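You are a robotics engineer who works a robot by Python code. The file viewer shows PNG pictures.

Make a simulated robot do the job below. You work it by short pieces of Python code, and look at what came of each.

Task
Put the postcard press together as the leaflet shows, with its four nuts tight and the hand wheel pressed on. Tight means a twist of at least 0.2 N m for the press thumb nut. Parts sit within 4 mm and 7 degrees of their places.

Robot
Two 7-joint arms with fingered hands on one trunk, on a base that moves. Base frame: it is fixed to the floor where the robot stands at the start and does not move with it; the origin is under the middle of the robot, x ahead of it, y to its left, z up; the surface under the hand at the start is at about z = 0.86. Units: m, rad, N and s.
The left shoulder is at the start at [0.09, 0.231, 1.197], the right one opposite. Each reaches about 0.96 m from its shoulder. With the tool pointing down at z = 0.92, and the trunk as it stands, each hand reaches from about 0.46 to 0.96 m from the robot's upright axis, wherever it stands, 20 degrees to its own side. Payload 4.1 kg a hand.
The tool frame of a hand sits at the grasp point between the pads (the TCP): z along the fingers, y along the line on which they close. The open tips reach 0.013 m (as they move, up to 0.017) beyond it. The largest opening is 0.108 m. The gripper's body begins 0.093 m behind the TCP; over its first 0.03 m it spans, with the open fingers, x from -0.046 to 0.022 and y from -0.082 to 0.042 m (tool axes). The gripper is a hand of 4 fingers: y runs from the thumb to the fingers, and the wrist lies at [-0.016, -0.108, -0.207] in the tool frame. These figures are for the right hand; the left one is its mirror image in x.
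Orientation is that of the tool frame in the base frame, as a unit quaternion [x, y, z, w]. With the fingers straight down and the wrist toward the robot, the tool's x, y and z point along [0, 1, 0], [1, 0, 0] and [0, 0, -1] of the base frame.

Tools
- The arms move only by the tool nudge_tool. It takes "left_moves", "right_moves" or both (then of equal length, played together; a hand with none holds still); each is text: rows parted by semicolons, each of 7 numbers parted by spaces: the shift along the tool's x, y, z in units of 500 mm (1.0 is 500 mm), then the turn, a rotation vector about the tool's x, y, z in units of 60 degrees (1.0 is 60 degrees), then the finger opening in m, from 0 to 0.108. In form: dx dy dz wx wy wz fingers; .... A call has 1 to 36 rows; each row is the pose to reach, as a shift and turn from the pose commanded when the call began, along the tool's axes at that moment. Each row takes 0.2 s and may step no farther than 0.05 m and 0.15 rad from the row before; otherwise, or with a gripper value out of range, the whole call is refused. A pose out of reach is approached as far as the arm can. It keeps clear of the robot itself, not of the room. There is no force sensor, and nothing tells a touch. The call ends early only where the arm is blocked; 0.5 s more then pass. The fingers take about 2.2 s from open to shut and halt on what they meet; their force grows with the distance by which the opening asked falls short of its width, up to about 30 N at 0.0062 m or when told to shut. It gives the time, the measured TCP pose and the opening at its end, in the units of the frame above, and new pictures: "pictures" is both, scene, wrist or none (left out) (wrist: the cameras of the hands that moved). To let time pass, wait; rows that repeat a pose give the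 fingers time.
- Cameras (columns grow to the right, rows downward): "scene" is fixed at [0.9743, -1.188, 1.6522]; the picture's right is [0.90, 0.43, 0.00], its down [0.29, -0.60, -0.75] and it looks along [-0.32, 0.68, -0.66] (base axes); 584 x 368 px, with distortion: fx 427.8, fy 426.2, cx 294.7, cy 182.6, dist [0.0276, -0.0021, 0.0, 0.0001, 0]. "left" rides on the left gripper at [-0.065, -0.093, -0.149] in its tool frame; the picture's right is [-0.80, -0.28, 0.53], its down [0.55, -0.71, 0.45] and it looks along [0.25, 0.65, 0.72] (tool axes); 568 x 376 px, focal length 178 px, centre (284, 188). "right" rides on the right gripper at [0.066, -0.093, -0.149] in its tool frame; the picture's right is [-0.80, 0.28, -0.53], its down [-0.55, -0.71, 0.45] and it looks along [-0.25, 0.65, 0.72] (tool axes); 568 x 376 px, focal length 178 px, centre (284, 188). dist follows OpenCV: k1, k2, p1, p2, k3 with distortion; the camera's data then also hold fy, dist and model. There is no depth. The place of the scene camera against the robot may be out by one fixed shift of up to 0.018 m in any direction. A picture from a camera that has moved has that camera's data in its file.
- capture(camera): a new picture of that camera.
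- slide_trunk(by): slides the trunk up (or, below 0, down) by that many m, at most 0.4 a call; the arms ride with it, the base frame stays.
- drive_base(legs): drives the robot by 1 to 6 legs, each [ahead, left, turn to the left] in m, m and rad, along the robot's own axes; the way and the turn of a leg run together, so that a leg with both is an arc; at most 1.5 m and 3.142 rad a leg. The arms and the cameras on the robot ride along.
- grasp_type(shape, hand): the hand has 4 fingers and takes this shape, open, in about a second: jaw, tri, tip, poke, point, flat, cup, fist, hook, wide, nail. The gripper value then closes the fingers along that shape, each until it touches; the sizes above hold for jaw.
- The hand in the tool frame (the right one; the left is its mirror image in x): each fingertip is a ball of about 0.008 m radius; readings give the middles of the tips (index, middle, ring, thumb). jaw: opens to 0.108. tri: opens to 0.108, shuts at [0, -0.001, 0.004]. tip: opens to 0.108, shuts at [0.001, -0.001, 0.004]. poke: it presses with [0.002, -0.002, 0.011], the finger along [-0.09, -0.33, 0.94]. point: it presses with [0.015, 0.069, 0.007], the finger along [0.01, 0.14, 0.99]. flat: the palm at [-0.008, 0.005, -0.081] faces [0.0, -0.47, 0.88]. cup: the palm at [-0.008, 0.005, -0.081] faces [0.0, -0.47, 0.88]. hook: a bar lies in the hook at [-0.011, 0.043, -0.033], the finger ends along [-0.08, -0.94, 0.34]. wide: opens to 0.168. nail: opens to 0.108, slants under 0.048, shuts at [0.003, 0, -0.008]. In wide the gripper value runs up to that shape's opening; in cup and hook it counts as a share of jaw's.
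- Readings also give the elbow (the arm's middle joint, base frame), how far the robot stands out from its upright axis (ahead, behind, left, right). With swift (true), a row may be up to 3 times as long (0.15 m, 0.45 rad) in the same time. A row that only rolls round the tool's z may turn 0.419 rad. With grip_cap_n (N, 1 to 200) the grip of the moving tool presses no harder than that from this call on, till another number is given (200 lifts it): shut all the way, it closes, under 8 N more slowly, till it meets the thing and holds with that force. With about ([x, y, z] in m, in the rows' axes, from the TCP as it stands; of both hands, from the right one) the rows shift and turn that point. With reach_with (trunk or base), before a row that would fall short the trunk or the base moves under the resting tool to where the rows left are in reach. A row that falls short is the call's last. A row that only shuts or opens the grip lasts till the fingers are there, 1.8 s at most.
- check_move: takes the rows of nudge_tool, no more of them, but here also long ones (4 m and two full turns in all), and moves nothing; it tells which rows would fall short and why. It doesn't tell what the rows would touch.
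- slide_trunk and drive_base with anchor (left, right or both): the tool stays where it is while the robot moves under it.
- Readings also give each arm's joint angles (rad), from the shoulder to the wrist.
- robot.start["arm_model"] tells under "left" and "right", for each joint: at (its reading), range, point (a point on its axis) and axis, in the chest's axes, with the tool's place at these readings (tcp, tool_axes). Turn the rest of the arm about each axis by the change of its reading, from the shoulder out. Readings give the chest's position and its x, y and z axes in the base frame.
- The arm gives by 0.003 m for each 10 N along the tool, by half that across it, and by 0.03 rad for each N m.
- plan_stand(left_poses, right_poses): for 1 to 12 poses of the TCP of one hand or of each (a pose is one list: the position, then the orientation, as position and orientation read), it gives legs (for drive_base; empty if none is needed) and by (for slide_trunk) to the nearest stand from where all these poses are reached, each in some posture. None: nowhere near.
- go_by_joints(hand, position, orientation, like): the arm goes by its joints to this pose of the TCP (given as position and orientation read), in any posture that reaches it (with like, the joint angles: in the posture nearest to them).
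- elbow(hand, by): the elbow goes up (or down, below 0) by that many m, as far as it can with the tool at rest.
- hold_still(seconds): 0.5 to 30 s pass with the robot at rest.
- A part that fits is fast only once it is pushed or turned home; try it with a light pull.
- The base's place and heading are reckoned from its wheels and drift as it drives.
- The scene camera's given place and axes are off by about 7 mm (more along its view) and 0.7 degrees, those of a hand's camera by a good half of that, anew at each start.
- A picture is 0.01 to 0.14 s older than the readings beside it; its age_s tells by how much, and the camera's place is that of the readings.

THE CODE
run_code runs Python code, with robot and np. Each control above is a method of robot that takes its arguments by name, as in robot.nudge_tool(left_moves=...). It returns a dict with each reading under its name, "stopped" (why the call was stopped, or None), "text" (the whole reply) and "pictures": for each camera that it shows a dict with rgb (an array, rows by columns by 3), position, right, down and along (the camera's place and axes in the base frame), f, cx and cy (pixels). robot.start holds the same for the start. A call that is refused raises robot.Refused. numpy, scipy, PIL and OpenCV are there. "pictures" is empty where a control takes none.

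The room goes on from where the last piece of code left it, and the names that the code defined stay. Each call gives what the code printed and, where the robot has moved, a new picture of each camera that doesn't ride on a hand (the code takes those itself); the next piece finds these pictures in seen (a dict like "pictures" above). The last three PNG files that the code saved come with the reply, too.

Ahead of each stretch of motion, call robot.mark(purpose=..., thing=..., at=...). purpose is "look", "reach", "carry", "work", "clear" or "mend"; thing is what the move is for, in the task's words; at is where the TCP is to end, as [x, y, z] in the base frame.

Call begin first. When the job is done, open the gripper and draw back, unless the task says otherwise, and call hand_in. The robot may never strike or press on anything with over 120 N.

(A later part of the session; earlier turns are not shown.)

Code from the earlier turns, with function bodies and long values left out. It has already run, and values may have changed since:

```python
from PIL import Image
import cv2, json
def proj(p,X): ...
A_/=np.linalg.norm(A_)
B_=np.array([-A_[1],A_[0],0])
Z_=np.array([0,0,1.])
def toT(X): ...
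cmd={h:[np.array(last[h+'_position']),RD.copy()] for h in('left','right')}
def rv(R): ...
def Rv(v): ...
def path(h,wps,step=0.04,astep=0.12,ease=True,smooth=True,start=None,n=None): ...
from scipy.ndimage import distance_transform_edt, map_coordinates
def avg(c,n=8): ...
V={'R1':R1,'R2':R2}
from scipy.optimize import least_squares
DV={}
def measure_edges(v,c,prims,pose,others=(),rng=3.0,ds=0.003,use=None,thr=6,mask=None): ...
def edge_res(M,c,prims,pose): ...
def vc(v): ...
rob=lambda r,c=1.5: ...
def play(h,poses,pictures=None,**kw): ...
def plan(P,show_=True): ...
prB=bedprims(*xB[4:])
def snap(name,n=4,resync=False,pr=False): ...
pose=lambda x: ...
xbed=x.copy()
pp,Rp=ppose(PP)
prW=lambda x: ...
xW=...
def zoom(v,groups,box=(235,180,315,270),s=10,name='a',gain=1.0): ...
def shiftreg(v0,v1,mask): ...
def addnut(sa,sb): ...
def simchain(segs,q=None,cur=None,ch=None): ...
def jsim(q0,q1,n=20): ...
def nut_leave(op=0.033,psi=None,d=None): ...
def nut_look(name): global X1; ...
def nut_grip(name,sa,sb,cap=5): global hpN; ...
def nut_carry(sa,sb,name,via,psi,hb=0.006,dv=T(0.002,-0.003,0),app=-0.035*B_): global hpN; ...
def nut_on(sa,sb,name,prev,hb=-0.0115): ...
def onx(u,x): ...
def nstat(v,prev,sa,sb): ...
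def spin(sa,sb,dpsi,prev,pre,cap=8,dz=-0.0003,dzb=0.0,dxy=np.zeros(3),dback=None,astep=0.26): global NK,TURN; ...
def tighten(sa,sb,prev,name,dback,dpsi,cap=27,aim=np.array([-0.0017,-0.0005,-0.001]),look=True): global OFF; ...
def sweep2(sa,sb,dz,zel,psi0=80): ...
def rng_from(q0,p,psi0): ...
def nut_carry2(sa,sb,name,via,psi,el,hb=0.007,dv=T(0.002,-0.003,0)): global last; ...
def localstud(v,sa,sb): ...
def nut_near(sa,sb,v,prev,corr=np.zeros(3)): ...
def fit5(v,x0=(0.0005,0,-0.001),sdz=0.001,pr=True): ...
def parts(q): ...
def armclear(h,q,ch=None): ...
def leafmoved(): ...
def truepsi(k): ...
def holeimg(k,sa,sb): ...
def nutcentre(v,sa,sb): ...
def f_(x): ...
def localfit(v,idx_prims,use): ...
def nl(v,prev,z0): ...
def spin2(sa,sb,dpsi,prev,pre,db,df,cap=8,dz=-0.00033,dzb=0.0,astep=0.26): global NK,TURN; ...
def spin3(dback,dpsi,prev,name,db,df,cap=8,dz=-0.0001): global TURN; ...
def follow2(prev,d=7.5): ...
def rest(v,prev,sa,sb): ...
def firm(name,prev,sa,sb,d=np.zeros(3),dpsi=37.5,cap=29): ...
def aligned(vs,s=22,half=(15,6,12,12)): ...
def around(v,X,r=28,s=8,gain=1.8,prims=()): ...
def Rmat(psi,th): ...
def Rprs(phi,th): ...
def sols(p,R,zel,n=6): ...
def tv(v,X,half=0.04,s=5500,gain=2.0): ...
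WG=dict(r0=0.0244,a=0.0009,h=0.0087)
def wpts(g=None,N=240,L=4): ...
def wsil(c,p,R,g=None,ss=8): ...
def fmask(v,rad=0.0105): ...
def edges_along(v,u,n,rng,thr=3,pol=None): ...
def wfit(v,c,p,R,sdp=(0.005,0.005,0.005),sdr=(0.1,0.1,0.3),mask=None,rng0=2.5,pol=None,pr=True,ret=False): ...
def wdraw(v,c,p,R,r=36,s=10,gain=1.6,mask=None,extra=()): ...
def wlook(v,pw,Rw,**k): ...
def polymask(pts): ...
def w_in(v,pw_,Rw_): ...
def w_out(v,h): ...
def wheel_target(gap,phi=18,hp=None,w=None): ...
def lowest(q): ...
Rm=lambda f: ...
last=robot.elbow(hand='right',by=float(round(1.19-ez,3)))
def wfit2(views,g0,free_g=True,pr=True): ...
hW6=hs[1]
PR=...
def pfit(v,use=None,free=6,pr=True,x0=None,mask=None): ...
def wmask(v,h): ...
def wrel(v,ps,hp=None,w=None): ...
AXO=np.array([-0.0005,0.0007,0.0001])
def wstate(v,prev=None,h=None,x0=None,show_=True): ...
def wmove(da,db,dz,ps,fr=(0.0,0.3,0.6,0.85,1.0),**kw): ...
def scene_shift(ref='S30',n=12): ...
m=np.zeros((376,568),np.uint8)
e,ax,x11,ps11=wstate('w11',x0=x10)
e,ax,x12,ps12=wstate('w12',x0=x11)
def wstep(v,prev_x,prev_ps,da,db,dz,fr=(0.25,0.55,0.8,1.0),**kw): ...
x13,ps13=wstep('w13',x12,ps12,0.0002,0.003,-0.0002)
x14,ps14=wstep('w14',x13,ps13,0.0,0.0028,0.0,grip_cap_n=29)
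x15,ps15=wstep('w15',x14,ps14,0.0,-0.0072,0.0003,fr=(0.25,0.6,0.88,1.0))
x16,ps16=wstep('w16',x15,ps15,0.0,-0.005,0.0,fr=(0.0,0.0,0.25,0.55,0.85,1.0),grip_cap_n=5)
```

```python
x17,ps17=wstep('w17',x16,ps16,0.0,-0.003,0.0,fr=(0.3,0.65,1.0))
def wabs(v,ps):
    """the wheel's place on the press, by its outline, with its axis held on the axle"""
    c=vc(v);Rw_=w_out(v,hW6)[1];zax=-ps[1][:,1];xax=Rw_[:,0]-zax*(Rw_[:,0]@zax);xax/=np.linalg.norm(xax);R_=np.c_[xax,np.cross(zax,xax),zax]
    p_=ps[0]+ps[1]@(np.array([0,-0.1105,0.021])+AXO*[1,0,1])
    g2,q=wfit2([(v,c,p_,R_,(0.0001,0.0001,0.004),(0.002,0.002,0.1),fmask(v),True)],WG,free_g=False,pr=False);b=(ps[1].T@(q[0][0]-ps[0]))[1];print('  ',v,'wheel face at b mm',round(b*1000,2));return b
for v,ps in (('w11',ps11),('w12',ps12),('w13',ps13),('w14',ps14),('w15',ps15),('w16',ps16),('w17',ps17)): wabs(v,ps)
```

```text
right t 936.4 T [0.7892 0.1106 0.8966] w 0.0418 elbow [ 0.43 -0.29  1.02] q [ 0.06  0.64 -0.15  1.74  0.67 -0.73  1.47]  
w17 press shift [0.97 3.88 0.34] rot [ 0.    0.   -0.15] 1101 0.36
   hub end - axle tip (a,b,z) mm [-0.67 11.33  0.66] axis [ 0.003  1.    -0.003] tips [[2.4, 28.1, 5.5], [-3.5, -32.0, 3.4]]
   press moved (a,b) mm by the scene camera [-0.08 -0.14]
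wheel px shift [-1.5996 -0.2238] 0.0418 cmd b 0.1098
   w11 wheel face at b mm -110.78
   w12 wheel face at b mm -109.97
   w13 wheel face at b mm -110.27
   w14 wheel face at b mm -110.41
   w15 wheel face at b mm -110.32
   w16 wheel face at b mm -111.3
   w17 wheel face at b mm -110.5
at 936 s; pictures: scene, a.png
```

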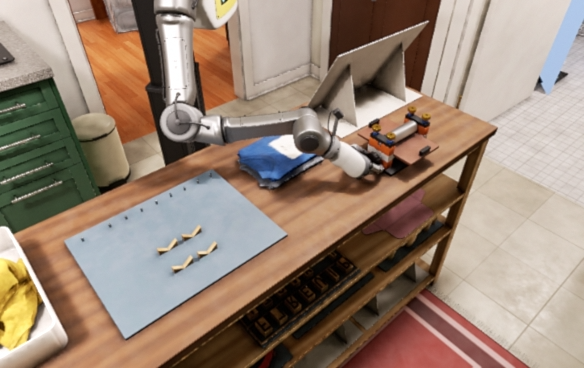

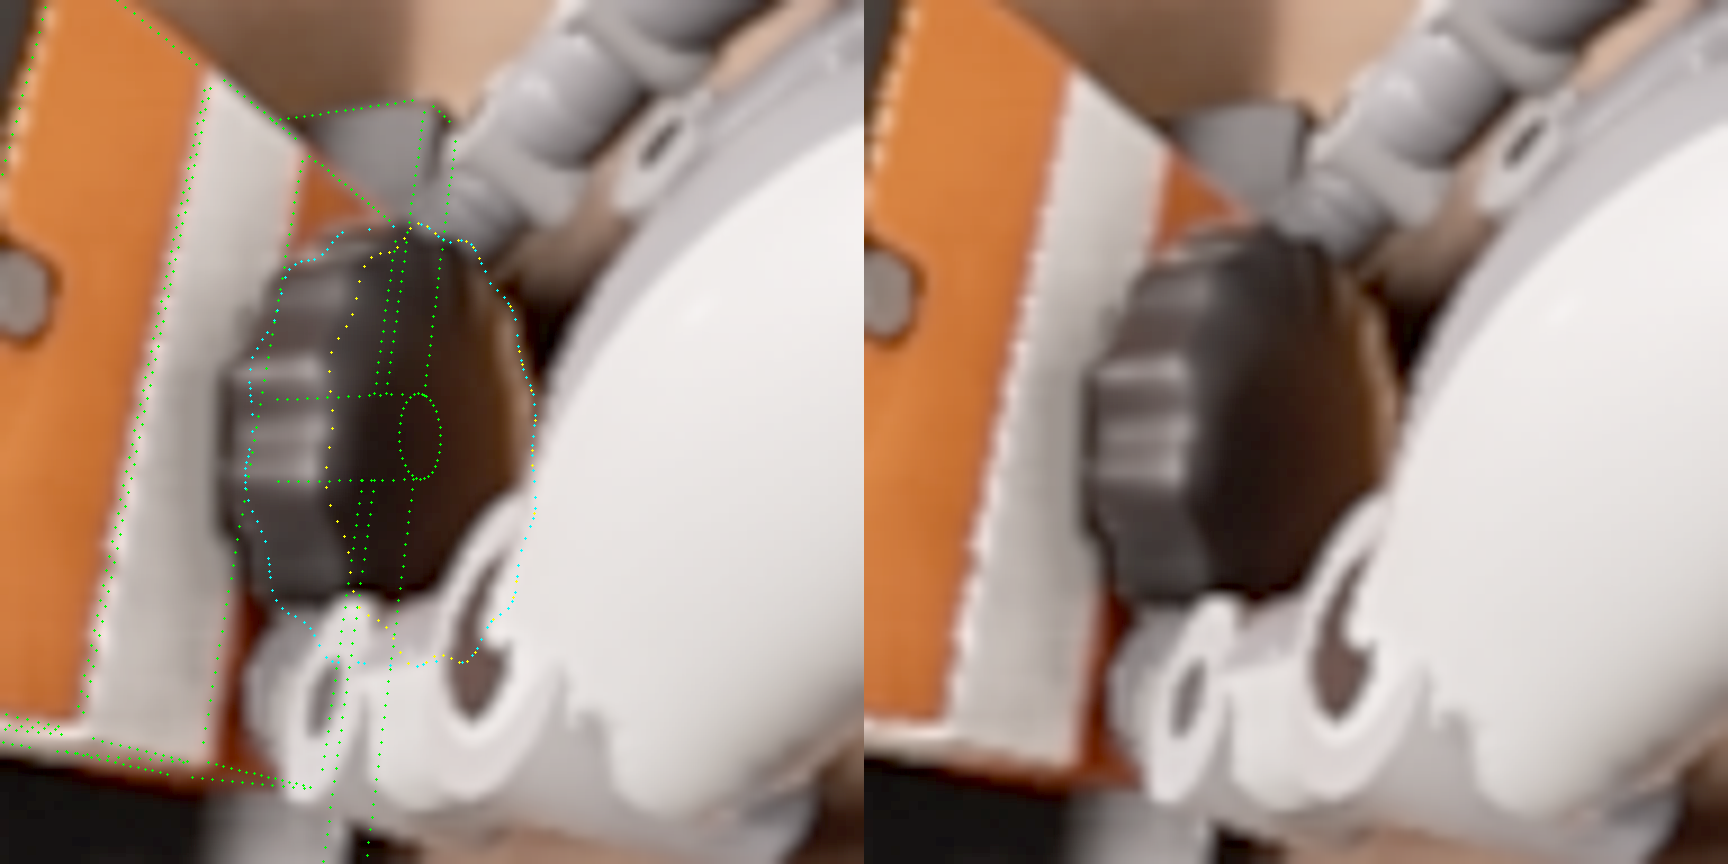

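```python
x18,ps18=wstep('w18',x17,ps17,0.0003,0.011,-0.0003,fr=(0.15,0.35,0.55,0.75,0.9,1.0),grip_cap_n=20)
wabs('w18',ps18)
```

```text
right t 938.1 T [0.7898 0.1135 0.8955] w 0.0407 elbow [ 0.44 -0.28  1.01] q [ 0.08  0.63 -0.16  1.73  0.66 -0.74  1.47]  
w18 press shift [ 1.62  4.22 -1.3 ] rot [ 0.    0.   -0.24] 1091 0.35
   hub end - axle tip (a,b,z) mm [ 0.77 15.22  0.13] axis [ 0.001  1.    -0.005] tips [[-1.0, 26.6, 3.7], [-3.5, -32.0, 3.4]]
   press moved (a,b) mm by the scene camera [0.   0.06]
wheel px shift [-0.0303  0.5886] 0.0407 cmd b 0.1208
   w18 wheel face at b mm -110.18
at 938 s; pictures: scene, a.png
```

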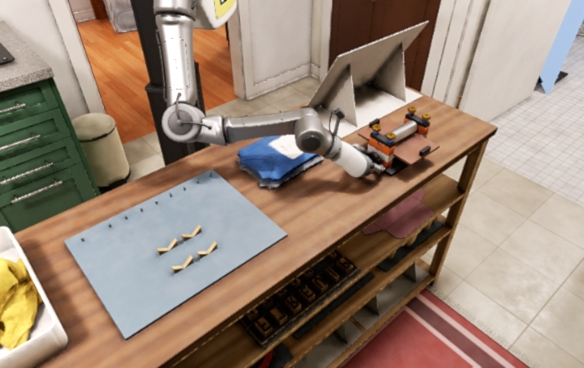

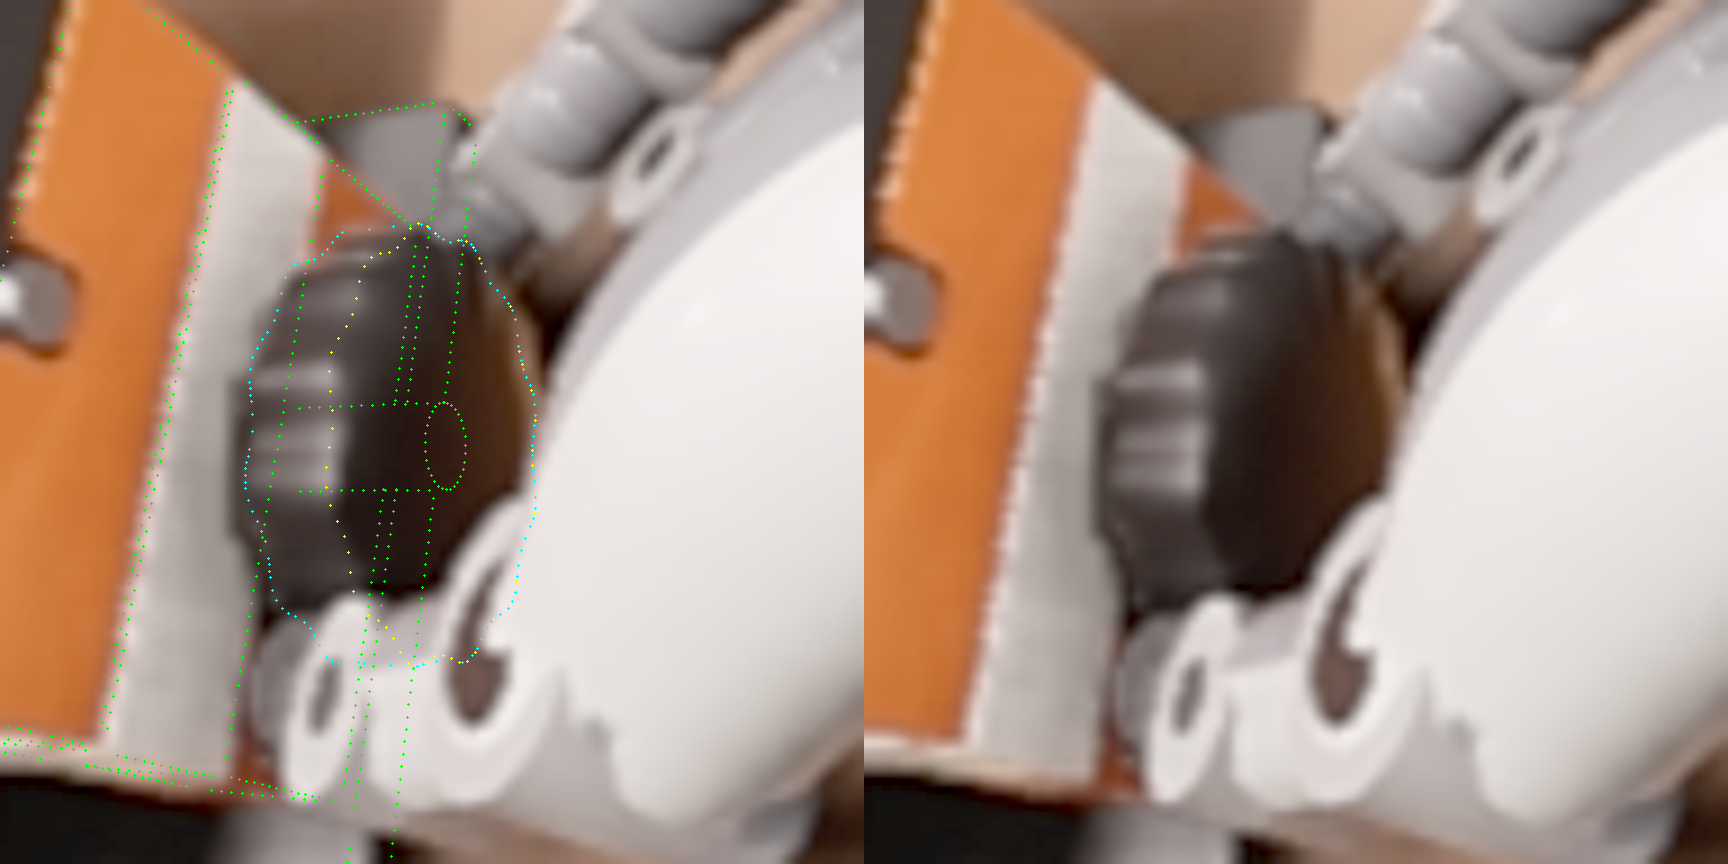

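```python
p0,R0_=cmd['right'];bx=ps18[1][:,1];p1=p0-0.0038*bx;pe=p1-0.07*bx+0.06*Z_
robot.mark(purpose='clear',thing='hand wheel',at=pe.tolist())
P=[(p0-0.002*bx,R0_,0.0),(p1,R0_,0.0),(p1,R0_,0.064)]+path('right',[(p1-0.022*bx+0.006*Z_,R0_,0.064),(pe,R0_,0.09)],start=(p1,R0_),step=0.025)
P=[(p,R,g if (i<3 or g>0.064) else 0.064) for i,(p,R,g) in enumerate(P)]
Q=plan(P);print([round(lowest(q),3) for q in Q],[round(p[2],3) for p in P]);play('right',P)
snap('w19',10);DV['w19']=DV['w7'].copy();scene_shift()
zoom('w19',[],gain=1.3,s=7,box=(90,120,330,330))
```

```text
rows 9 err 0.0 end q [-0.03  0.79 -0.06  1.88  0.82 -0.77  1.48] min margin [1.12 1.02 2.4  0.63 2.04 1.23 1.53] j6 -0.77 -0.72 j2max 0.79 elbow end [ 0.44 -0.34  1.05] min elbow z 1.014 leaf 0.17
[np.float64(0.034), np.float64(0.035), np.float64(0.035), np.float64(0.038), np.float64(0.046), np.float64(0.058), np.float64(0.072), np.float64(0.08), np.float64(0.084)] [0.0, 0.0, 0.064, 0.064, np.float64(0.067), np.float64(0.075), np.float64(0.082), np.float64(0.088), np.float64(0.09)]
right t 941.4 T [0.7885 0.0428 0.9558] w 0.09 elbow [ 0.44 -0.35  1.06] q [-0.05  0.81 -0.05  1.9   0.82 -0.77  1.5 ]  
   press moved (a,b) mm by the scene camera [0.02 0.01]
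at 941 s; pictures: scene, a.png
```

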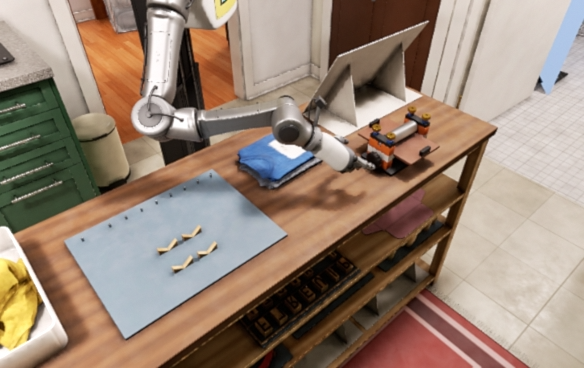

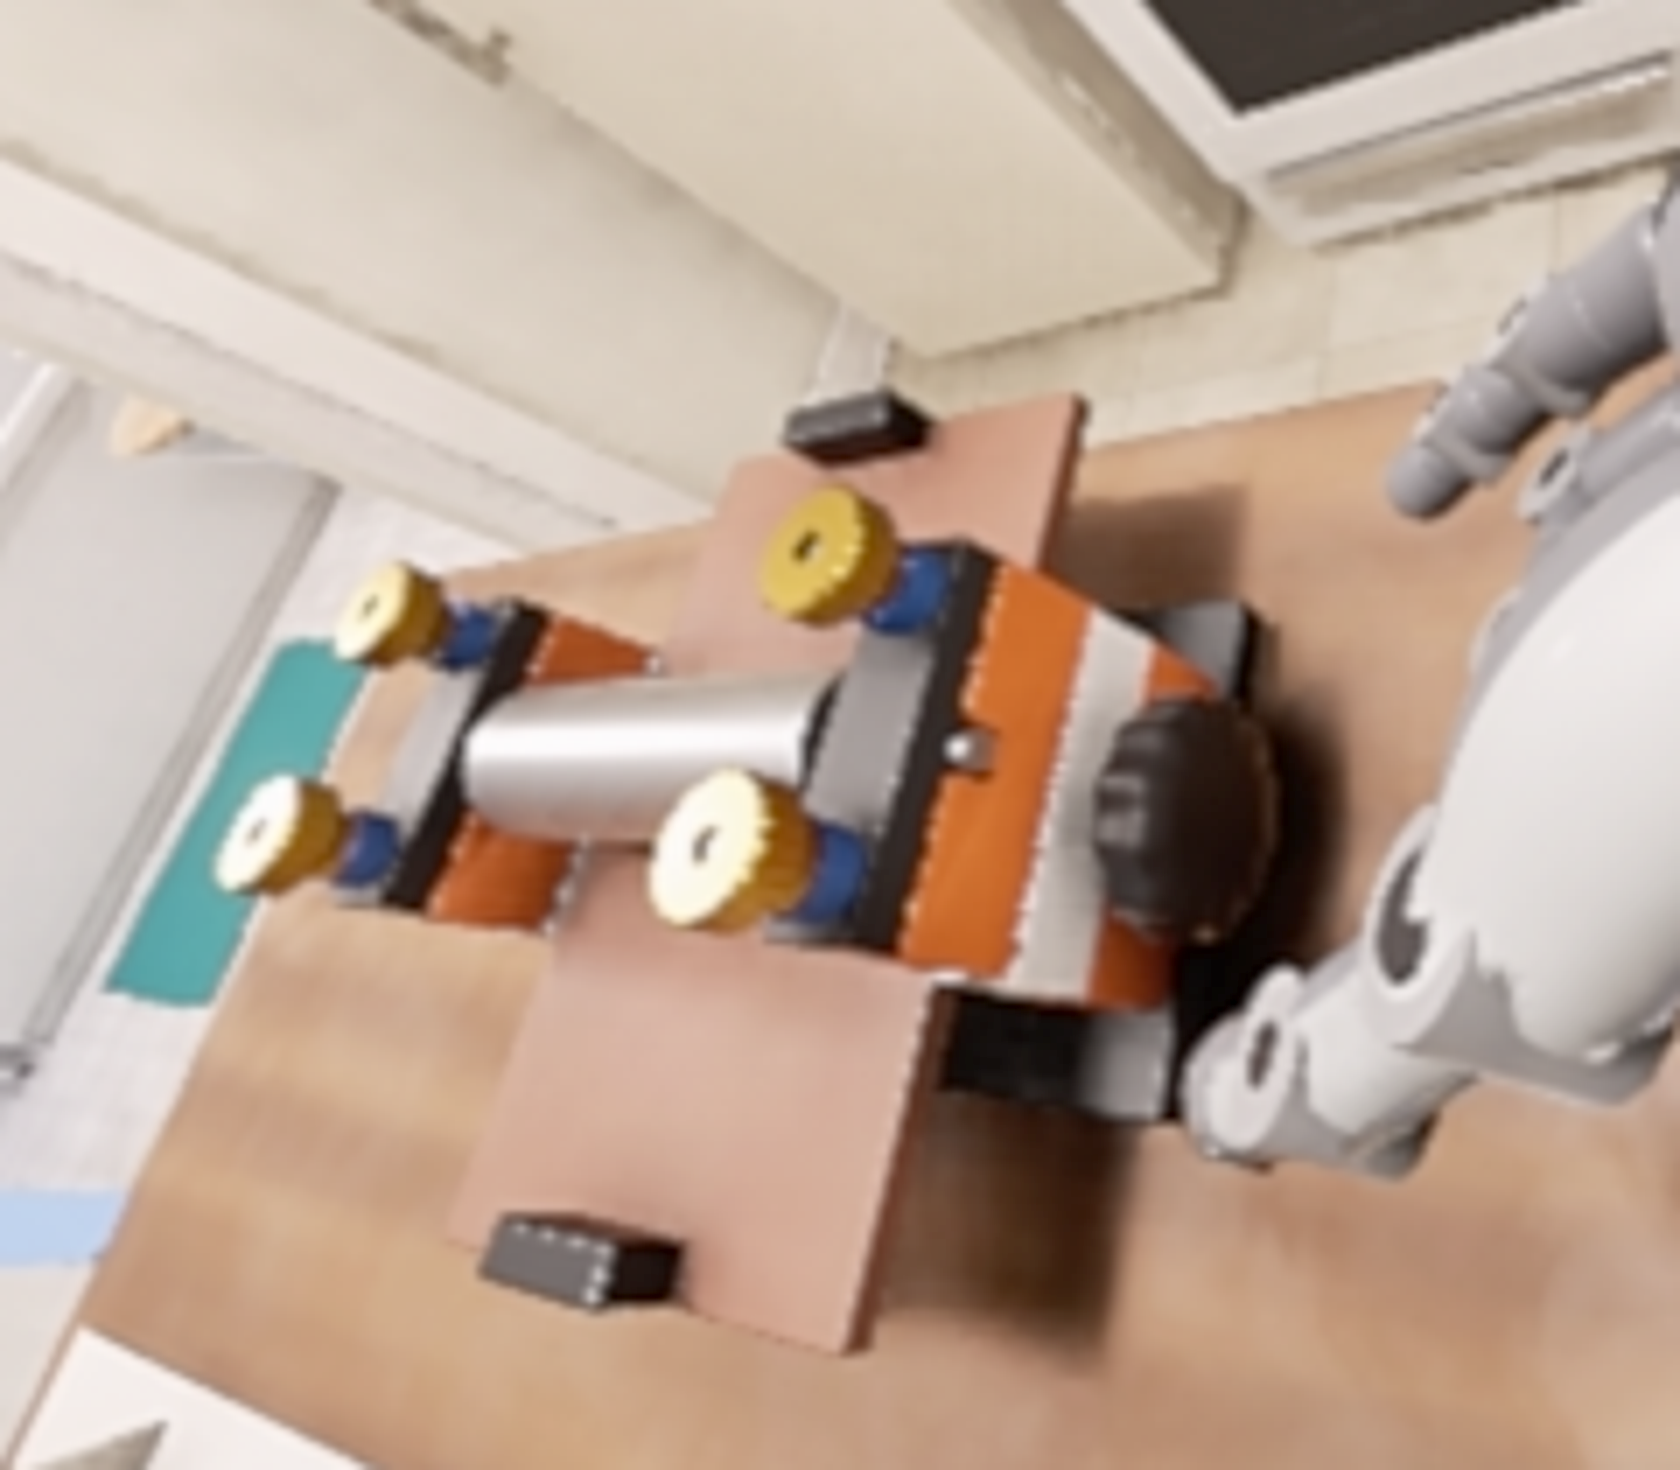

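```python
print(prB,xbed)
def partfit(v,prims,ps,others,axes=(0,1,2),yaw=True,mask=None):
    c=vc(v);x=np.zeros(4);pf=lambda x:(ps[0]+ps[1]@x[:3],ps[1]@Rv([0,0,x[3]]));sd=np.array([0.01 if i in axes else 1e-5 for i in range(3)]+[0.05 if yaw else 1e-5])
    for it in range(5):
        M=measure_edges(v,c,prims,pf(x),rng=4 if it<2 else 1.5,ds=0.002,others=others,mask=mask)
        x=least_squares(lambda x:np.r_[rob(edge_res(M,c,prims,pf(x))/0.3)*0.5,x/sd],x,x_scale=sd).x
    e=edge_res(M,c,prims,pf(x));return (x[:3]*1000).round(1),round(np.degrees(x[3]),2),len(e),np.median(np.abs(e)).round(2)
pb,Rb=pose(xbed);zb=(pb-pp)[2];print('model bed in press',Rp.T@(pb-pp)*1000)
for v in ('w19','w7','w18'):
    mk=fmask(v);x,ps=pfit(v,mask=mk if v=='w19' else wmask(v,hW6),free=4,x0=x18)
    bedps=(ps[0]+zb*Z_,ps[1]@Rp.T@Rb if abs((Rp.T@Rb)[0,0])<0.9 else ps[1])
    print(v,'bed off centre',partfit(v,prB,bedps,[(PR,ps)],axes=(0,1)))
    if v=='w19':
        ps19=ps;bed19=bedps
        print(' light roller',partfit(v,[PR[7]],ps,[(PR[:7]+PR[9:],ps)],axes=(1,2),yaw=False))
        for k in (9,11,13,15): print(' nut',np.round(PR[k][1][:2],3),partfit(v,[PR[k]],ps,[(PR[:k]+PR[k+1:],ps)],axes=(2,),yaw=False))
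        c=vc(v);zax=-ps[1][:,1];Rw_=w_out('w18',hW6)[1];xax=Rw_[:,0]-zax*(Rw_[:,0]@zax);xax/=np.linalg.norm(xax);R_=np.c_[xax,np.cross(zax,xax),zax]
        pwf,Rwf=wfit(v,c,ps[0]+ps[1]@[0,-0.110,0.021],R_,sdp=(0.0007,0.0007,0.003),sdr=(0.05,0.05,0.2),mask=mk);print(' wheel face',ps[1].T@(pwf-ps[0])*1000)
zoom('w19',[(PR,ps19,(0,255,0)),(prB,bed19,(0,255,255)),(prW(xW),(pwf,Rwf),(255,255,0))],gain=1.3,s=8,box=(110,160,300,325))
```

```text
[('box', [0, 0, np.float64(-0.0025)], array([0.0996, 0.0658, 0.0025]), 'top'), ('box', [np.float64(-0.0937921820132458), 0, np.float64(0.008334200556734868)], array([0.0052, 0.0193, 0.0083])), ('box', [np.float64(0.0937921820132458), 0, np.float64(0.008334200556734868)], array([0.0052, 0.0193, 0.0083]))] [-0.0018  0.0002  0.0487  0.0014  0.0005  0.0177]
model bed in press [-1.7762  0.1616 48.746 ]
w19 press shift [-0.04  4.47 -1.32] rot [ 0.    0.   -0.28] 1230 0.34
w19 bed off centre (array([-2.5, -4.3, -0. ]), np.float64(1.01), 304, np.float64(0.18))
 light roller (array([-0. , -5.9,  1.6]), np.float64(0.0), 106, np.float64(0.2))
 nut [-0.026 -0.078] (array([-0. ,  0. , -0.5]), np.float64(-0.0), 84, np.float64(0.29))
 nut [-0.026  0.078] (array([-0. ,  0. ,  0.4]), np.float64(0.0), 92, np.float64(0.25))
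 nut [ 0.026 -0.078] (array([ 0. , -0. , -0.9]), np.float64(0.0), 92, np.float64(0.24))
 nut [0.026 0.078] (array([-0. ,  0. , -0.2]), np.float64(0.0), 93, np.float64(0.28))
  w19 dx mm [-0.11  0.27 -0.07] rot deg [-3.2  0.3  0.3] sd [0.2 0.6 0.6 0.9 1.4 1.7] 91 med 0.23 bias -0.12
 wheel face [  -0.2217 -109.934    21.195 ]
w7 press shift [0.52 3.82 0.06] rot [ 0.   0.  -0.3] 1258 0.35
w7 bed off centre (array([-2.4, -5.2, -0. ]), np.float64(1.32), 246, np.float64(0.22))
w18 press shift [ 1.62  4.22 -1.3 ] rot [ 0.    0.   -0.24] 1091 0.35
w18 bed off centre (array([-2.5, -3.9, -0. ]), np.float64(0.76), 218, np.float64(0.18))
at 941 s; pictures: a.png
```

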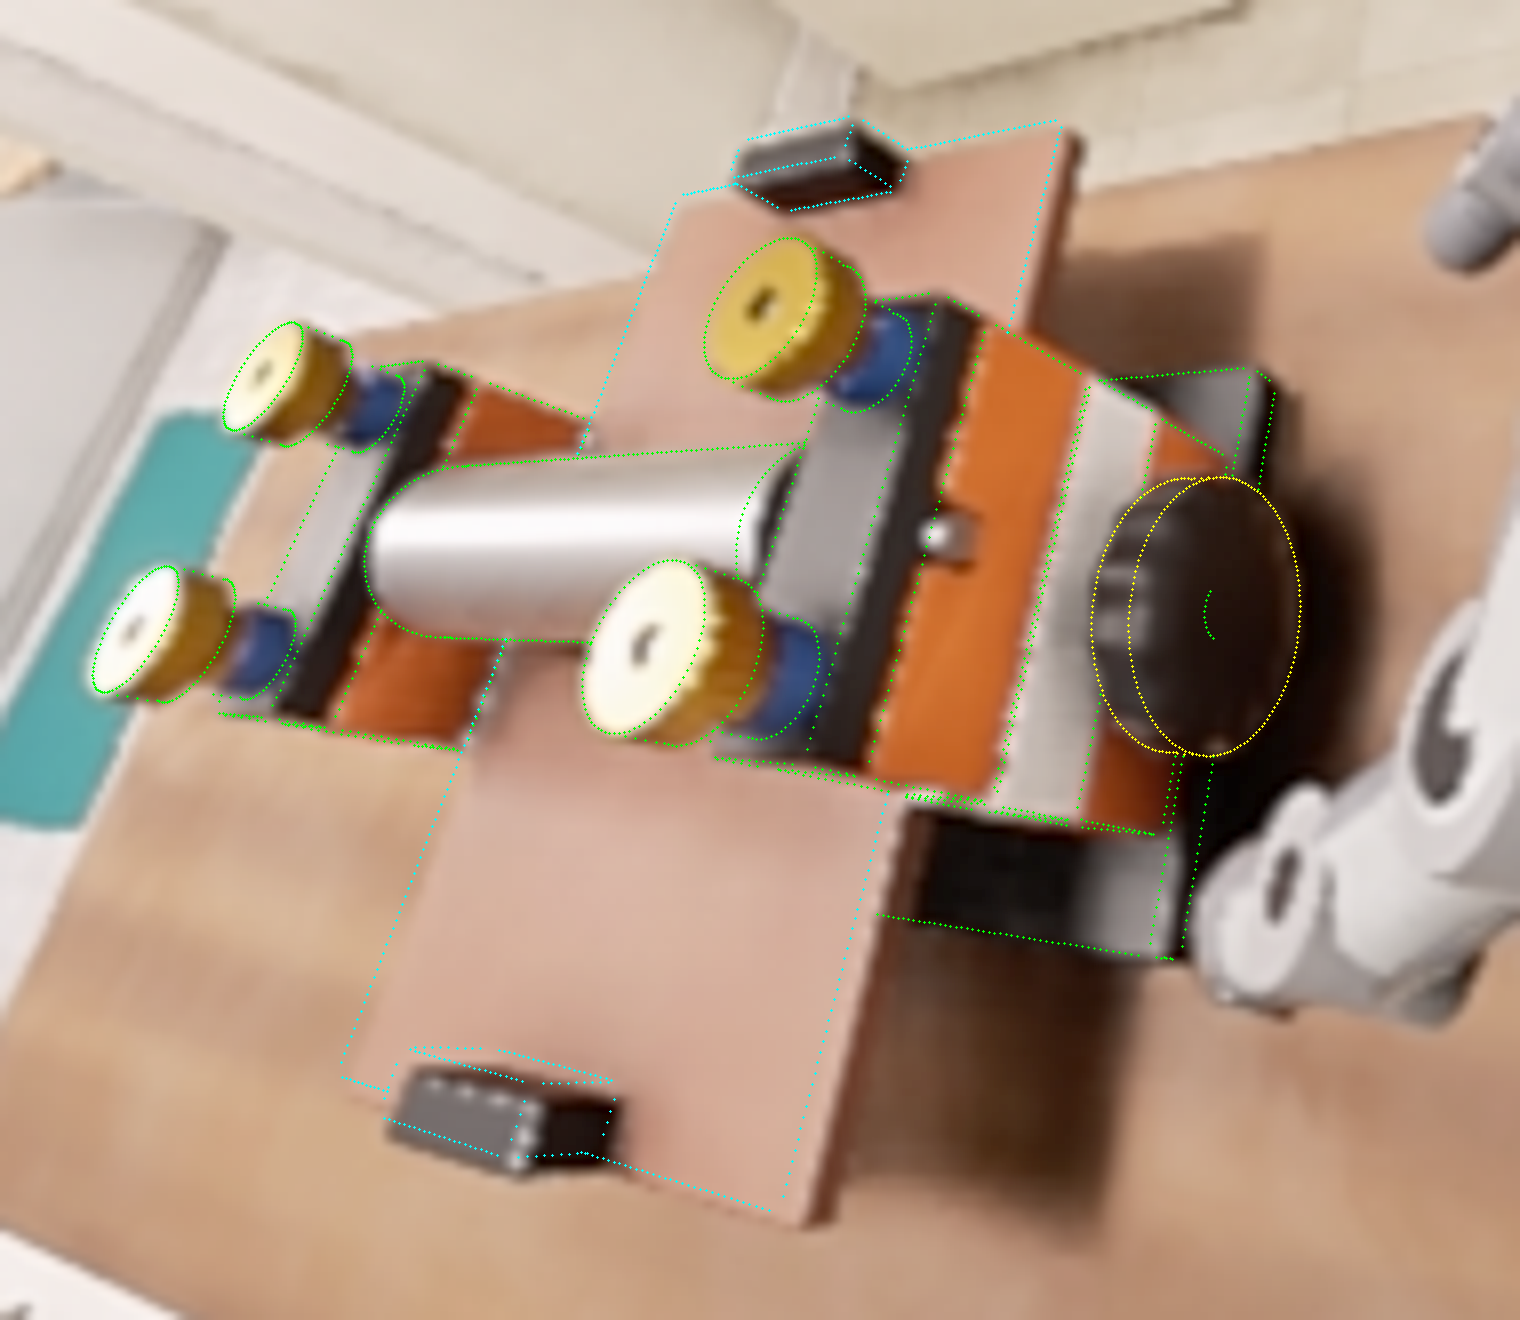

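```python
PRn=[p for i,p in enumerate(PR)]
for v in ('m4d','m4e','m4i','m4T1o','m4_9','m4T2r','w0','w7','w19','m3a','m2a','m1a'):
    mk=fmask(v) if v[0]=='w' else None
    if v=='w7': mk=wmask(v,hW6)
    use=[0,1,2,3,4,5,6]+([9,10,11,12,13,14,15,16] if v[0]=='w' else [9,10,11,12,13,14] if v[1]=='4' else [10,12,14,16])
    x,ps=pfit(v,mask=mk,free=4,use=use,x0=x18 if v in('w7','w19') else None,pr=False)
    bedps=(ps[0]+zb*Z_+ps[1]@[-0.002,0,0],ps[1])
    try: b3=partfit(v,prB,bedps,[(PR,ps)],axes=(0,1,2),mask=mk);b2=partfit(v,prB,bedps,[(PR,ps)],axes=(0,1),mask=mk)
    except Exception as e_: b3=b2=None
    print(v,'cam',toT(vc(v)['position']-pp).round(2),'press',(x[:3]*1000).round(1),'bed(+2 a) z free',b3,' z fixed',b2[:2] if b2 else None)
```

```text
m4d cam [ 0.02 -0.04  0.29] press [ 0.8 -0.1  1.2] bed(+2 a) z free (array([-0.4, -0.9, -1.1]), np.float64(0.64), 302, np.float64(0.28))  z fixed (array([-0.4, -0.8, -0. ]), np.float64(0.61))
m4e cam [ 0.02 -0.03  0.28] press [-0.  -0.2  1.7] bed(+2 a) z free (array([-0.3, -0.8, -1.8]), np.float64(1.13), 298, np.float64(0.3))  z fixed (array([-0.3, -0.7, -0. ]), np.float64(0.95))
m4i cam [-0.08  0.05  0.27] press [-1.5  0.5 -2.6] bed(+2 a) z free (array([ 0.1, -1. ,  0.4]), np.float64(1.43), 167, np.float64(0.17))  z fixed (array([ 0.1, -1. ,  0. ]), np.float64(1.43))
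m4T1o cam [-0.09  0.1   0.26] press [-0.3 -0.4 -0.4] bed(+2 a) z free (array([-0.3, -0. , -1.8]), np.float64(1.06), 76, np.float64(0.09))  z fixed (array([-0. ,  0.6, -0. ]), np.float64(1.31))
m4_9 cam [-0.02  0.18  0.26] press [-0.4 -0.3 -0.5] bed(+2 a) z free (array([-0.5,  2.4,  0.4]), np.float64(1.15), 195, np.float64(0.2))  z fixed (array([-0.6,  2.1,  0. ]), np.float64(1.11))
m4T2r cam [-0.03  0.18  0.26] press [-0.   0.2  0.6] bed(+2 a) z free (array([-0.5,  3.5,  0.2]), np.float64(1.85), 186, np.float64(0.24))  z fixed (array([-0.5,  3.4,  0. ]), np.float64(1.86))
w0 cam [-0.11 -0.15  0.35] press [1.2 0.  0.9] bed(+2 a) z free (array([ 5.1,  1.9, -0.7]), np.float64(-3.03), 170, np.float64(0.21))  z fixed (array([ 4.9,  1.7, -0. ]), np.float64(-3.0))
w7 cam [-0.05 -0.23  0.18] press [0.5 3.7 0.1] bed(+2 a) z free (array([-0.6, -4.2, -0.8]), np.float64(1.27), 244, np.float64(0.23))  z fixed (array([-0.3, -5.2, -0. ]), np.float64(1.27))
w19 cam [-0.05 -0.27  0.24] press [-0.1  4.4 -1.2] bed(+2 a) z free (array([-0.4, -4.1, -0.2]), np.float64(0.96), 306, np.float64(0.17))  z fixed (array([-0.4, -4.3, -0. ]), np.float64(0.99))
m3a cam [ 0.   -0.03  0.28] press [-0.3  0.4  1.7] bed(+2 a) z free (array([-0.1, -1. , -2.3]), np.float64(0.97), 217, np.float64(0.26))  z fixed (array([ 0.8, -2.1,  0. ]), np.float64(0.91))
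m2a cam [ 0.08 -0.18  0.28] press [ 0.  -1.   2.8] bed(+2 a) z free (array([-0.2, -0.8, -4.8]), np.float64(0.85), 204, np.float64(0.26))  z fixed (array([-0.3, -3.1, -0. ]), np.float64(0.72))
m1a cam [ 0.02 -0.19  0.28] press [ 2.3 -0.2  1.6] bed(+2 a) z free (array([ 0.7, -2.1, -2.1]), np.float64(1.35), 203, np.float64(0.16))  z fixed (array([ 0.1, -3.2, -0. ]), np.float64(1.27))
at 941 s; pictures: none, as the robot has not moved
```

```python
ims=[]
for v in ('m4d','m4_9','w0','w7','m2a','m1a','m3a','m3_9'):
    mk=fmask(v) if v[0]=='w' else None
    if v=='w7': mk=wmask(v,hW6)
    use=[0,1,2,3,4,5,6]+([9,10,11,12,13,14,15,16] if v[0]=='w' else [9,10,11,12,13,14] if v[1]=='4' else [10,12,14,16])
    x,ps=pfit(v,mask=mk,free=4,use=use,x0=x18 if v in('w7','w19') else None,pr=False)
    # rectified on the plane through the roller's top line
    c=vc(v);s=4500;bb=np.arange(-0.1,0.1,1/s);aa=np.arange(-0.026,0.026,1/s)
    cl=ps[1].T@(c['position']-ps[0])-[0,0,0.0704];n=np.array([cl[0],0,cl[2]]);n/=np.linalg.norm(n);t=np.array([n[2],0,-n[0]])
    Aa,Bb=np.meshgrid(-aa,-bb,indexing='ij');Xl=np.array([0,0,0.0704])+0.018*n+Aa.reshape(-1,1)*t+Bb.reshape(-1,1)*[0,1,0]
    u=proj(c,Xl@ps[1].T+ps[0]);im=V[v]['rgb'].astype(np.float32)
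    out=np.stack([map_coordinates(im[...,k],[u[:,1],u[:,0]],order=3,mode='constant').reshape(Aa.shape) for k in range(3)],-1).clip(0,255).astype(np.uint8)
    for b in (-0.06,-0.058,0.058,0.06): out[::3,int((0.1-b)*s)]=(0,255,0) if abs(b)<0.059 else (255,255,0)
    out[len(aa)//2,::6]=(0,255,255);cv2.putText(out,v,(5,20),0,0.7,(255,0,0),2);ims.append(out)
Image.fromarray(np.vstack([np.hstack(ims[i:i+2]) for i in range(0,8,2)])).save('a.png')
```

```text
at 941 s; pictures: a.png
```

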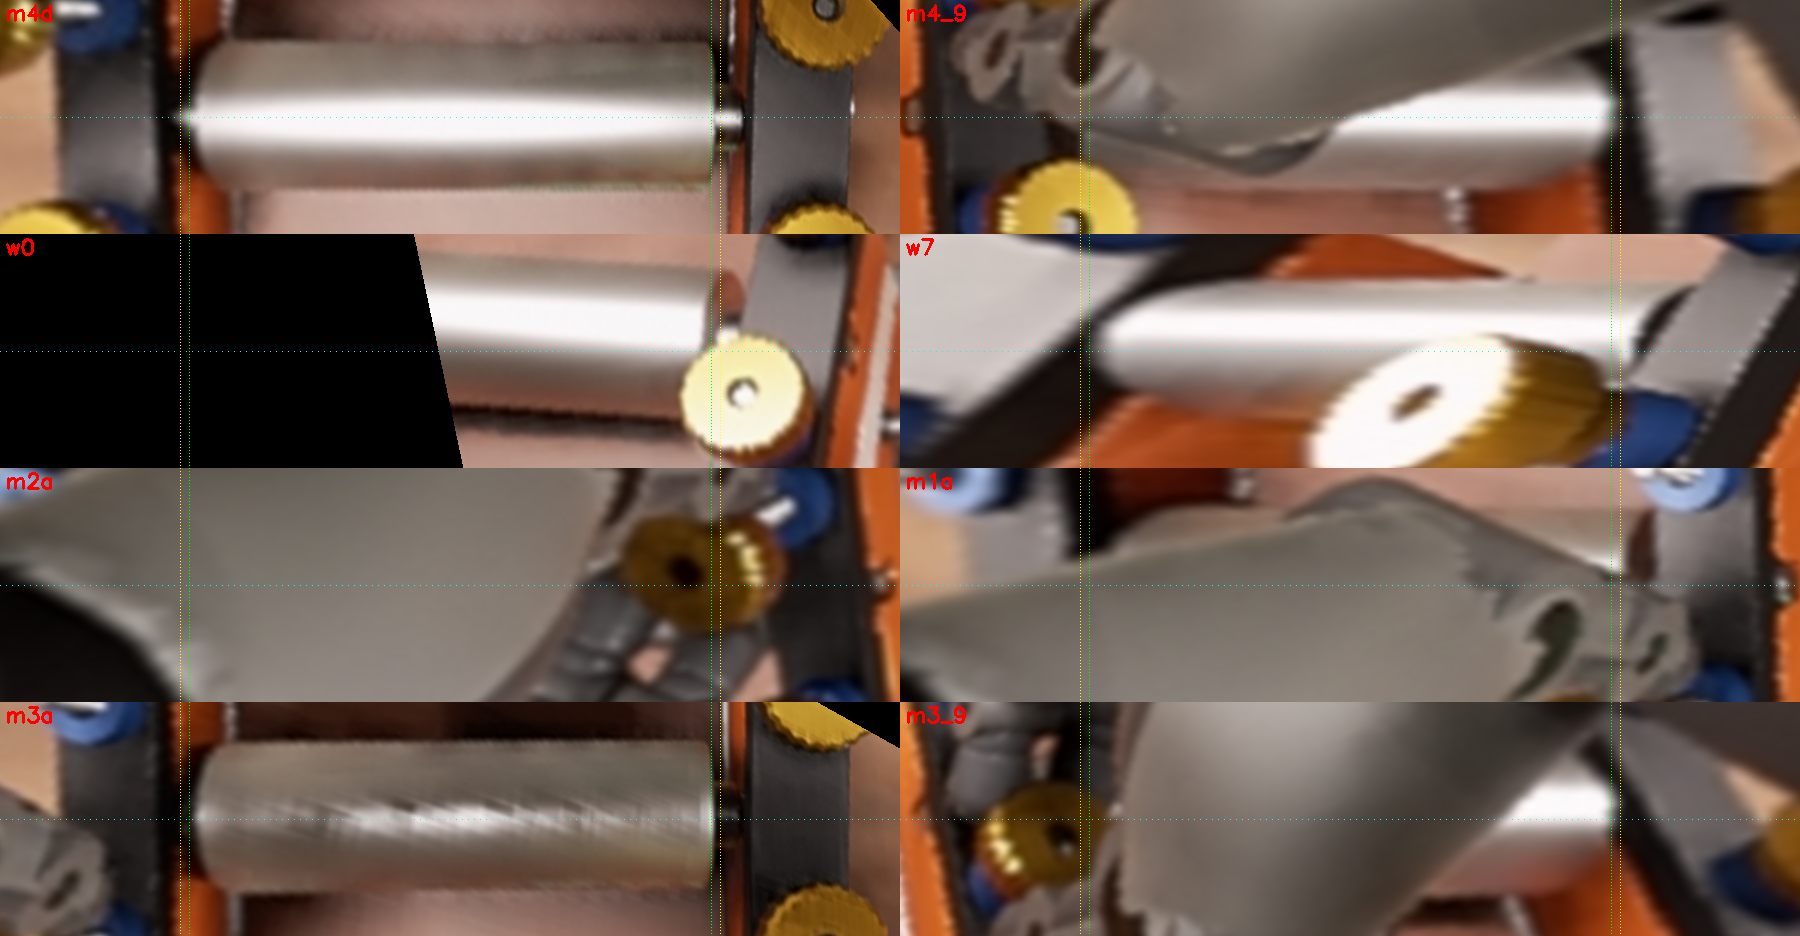

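```python
p0,R0_=cmd['right'];pe=p0+0.11*Z_-0.09*B_-0.02*A_
robot.mark(purpose='clear',thing='postcard press',at=pe.tolist())
P=path('right',[(pe,R0_,0.108)],step=0.035);Q=plan(P);print([round(lowest(q),3) for q in Q]);play('right',P)
V['S31']=avg('scene',12);scene_shift();print(leafmoved())
a0=np.array(Image.open('scene0.png').convert('RGB'));print(a0.shape)
s0=robot.start['pictures']['scene']['rgb'];s1=V['S31']['rgb'].clip(0,255).astype(np.uint8)
Image.fromarray(np.vstack([s0,s1])).resize((584*2,368*4),Image.LANCZOS).save('a.png')
```

```text
rows 6 err 0.0 end q [-0.27  1.04  0.22  2.1   1.09 -0.82  1.51] min margin [0.89 1.23 2.35 0.41 1.77 1.19 1.49] j6 -0.82 -0.77 j2max 1.04 elbow end [ 0.42 -0.43  1.14] min elbow z 1.063 leaf 0.214
[np.float64(0.098), np.float64(0.122), np.float64(0.148), np.float64(0.175), np.float64(0.193), np.float64(0.199)]
right t 943.1 T [ 0.7688 -0.0469  1.0645] w 0.1037 elbow [ 0.41 -0.44  1.14] q [-0.28  1.03  0.25  2.12  1.09 -0.84  1.52]  
   press moved (a,b) mm by the scene camera [ 0.02 -0.01]
   leaflet px [array([21.65, 22.37]), array([ 1.83, -0.9 ]), array([-0.01,  0.02])]
0.02
(1104, 1752, 3)
at 943 s; pictures: scene, a.png
```

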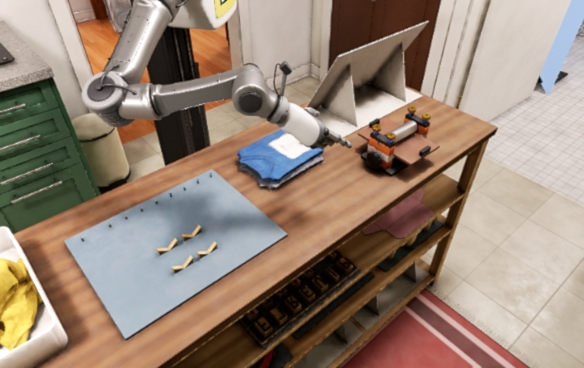

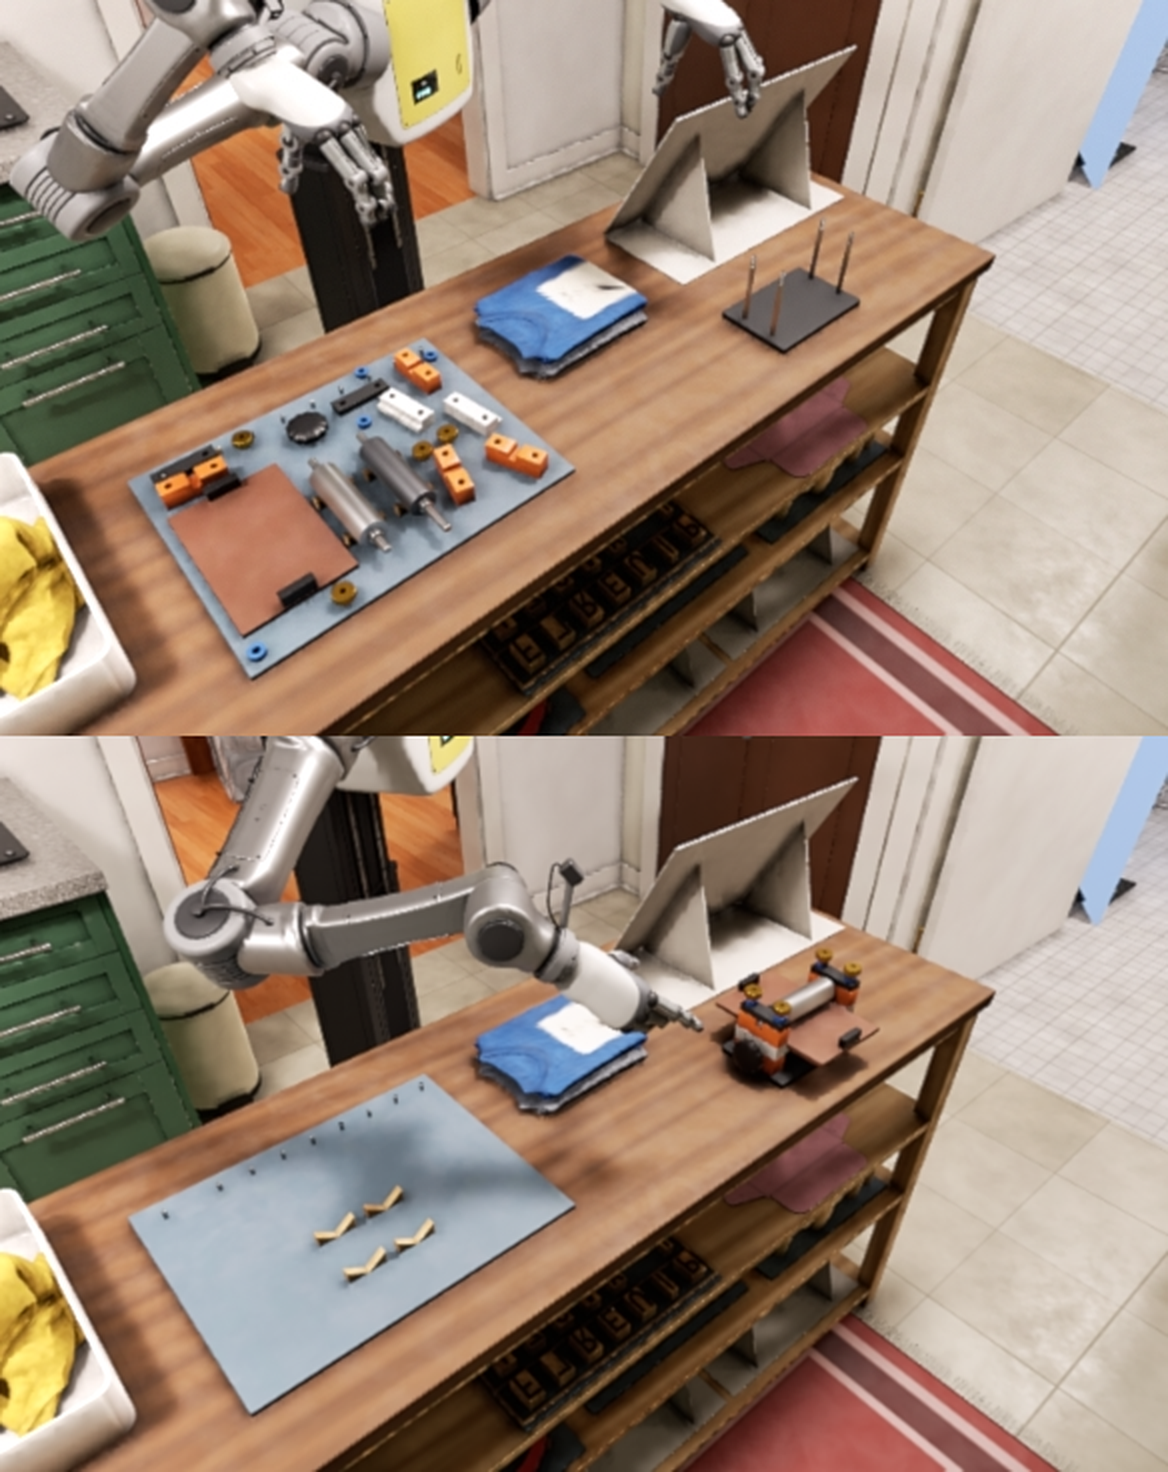

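Request:
hand_in()

```text
Handed in.
```

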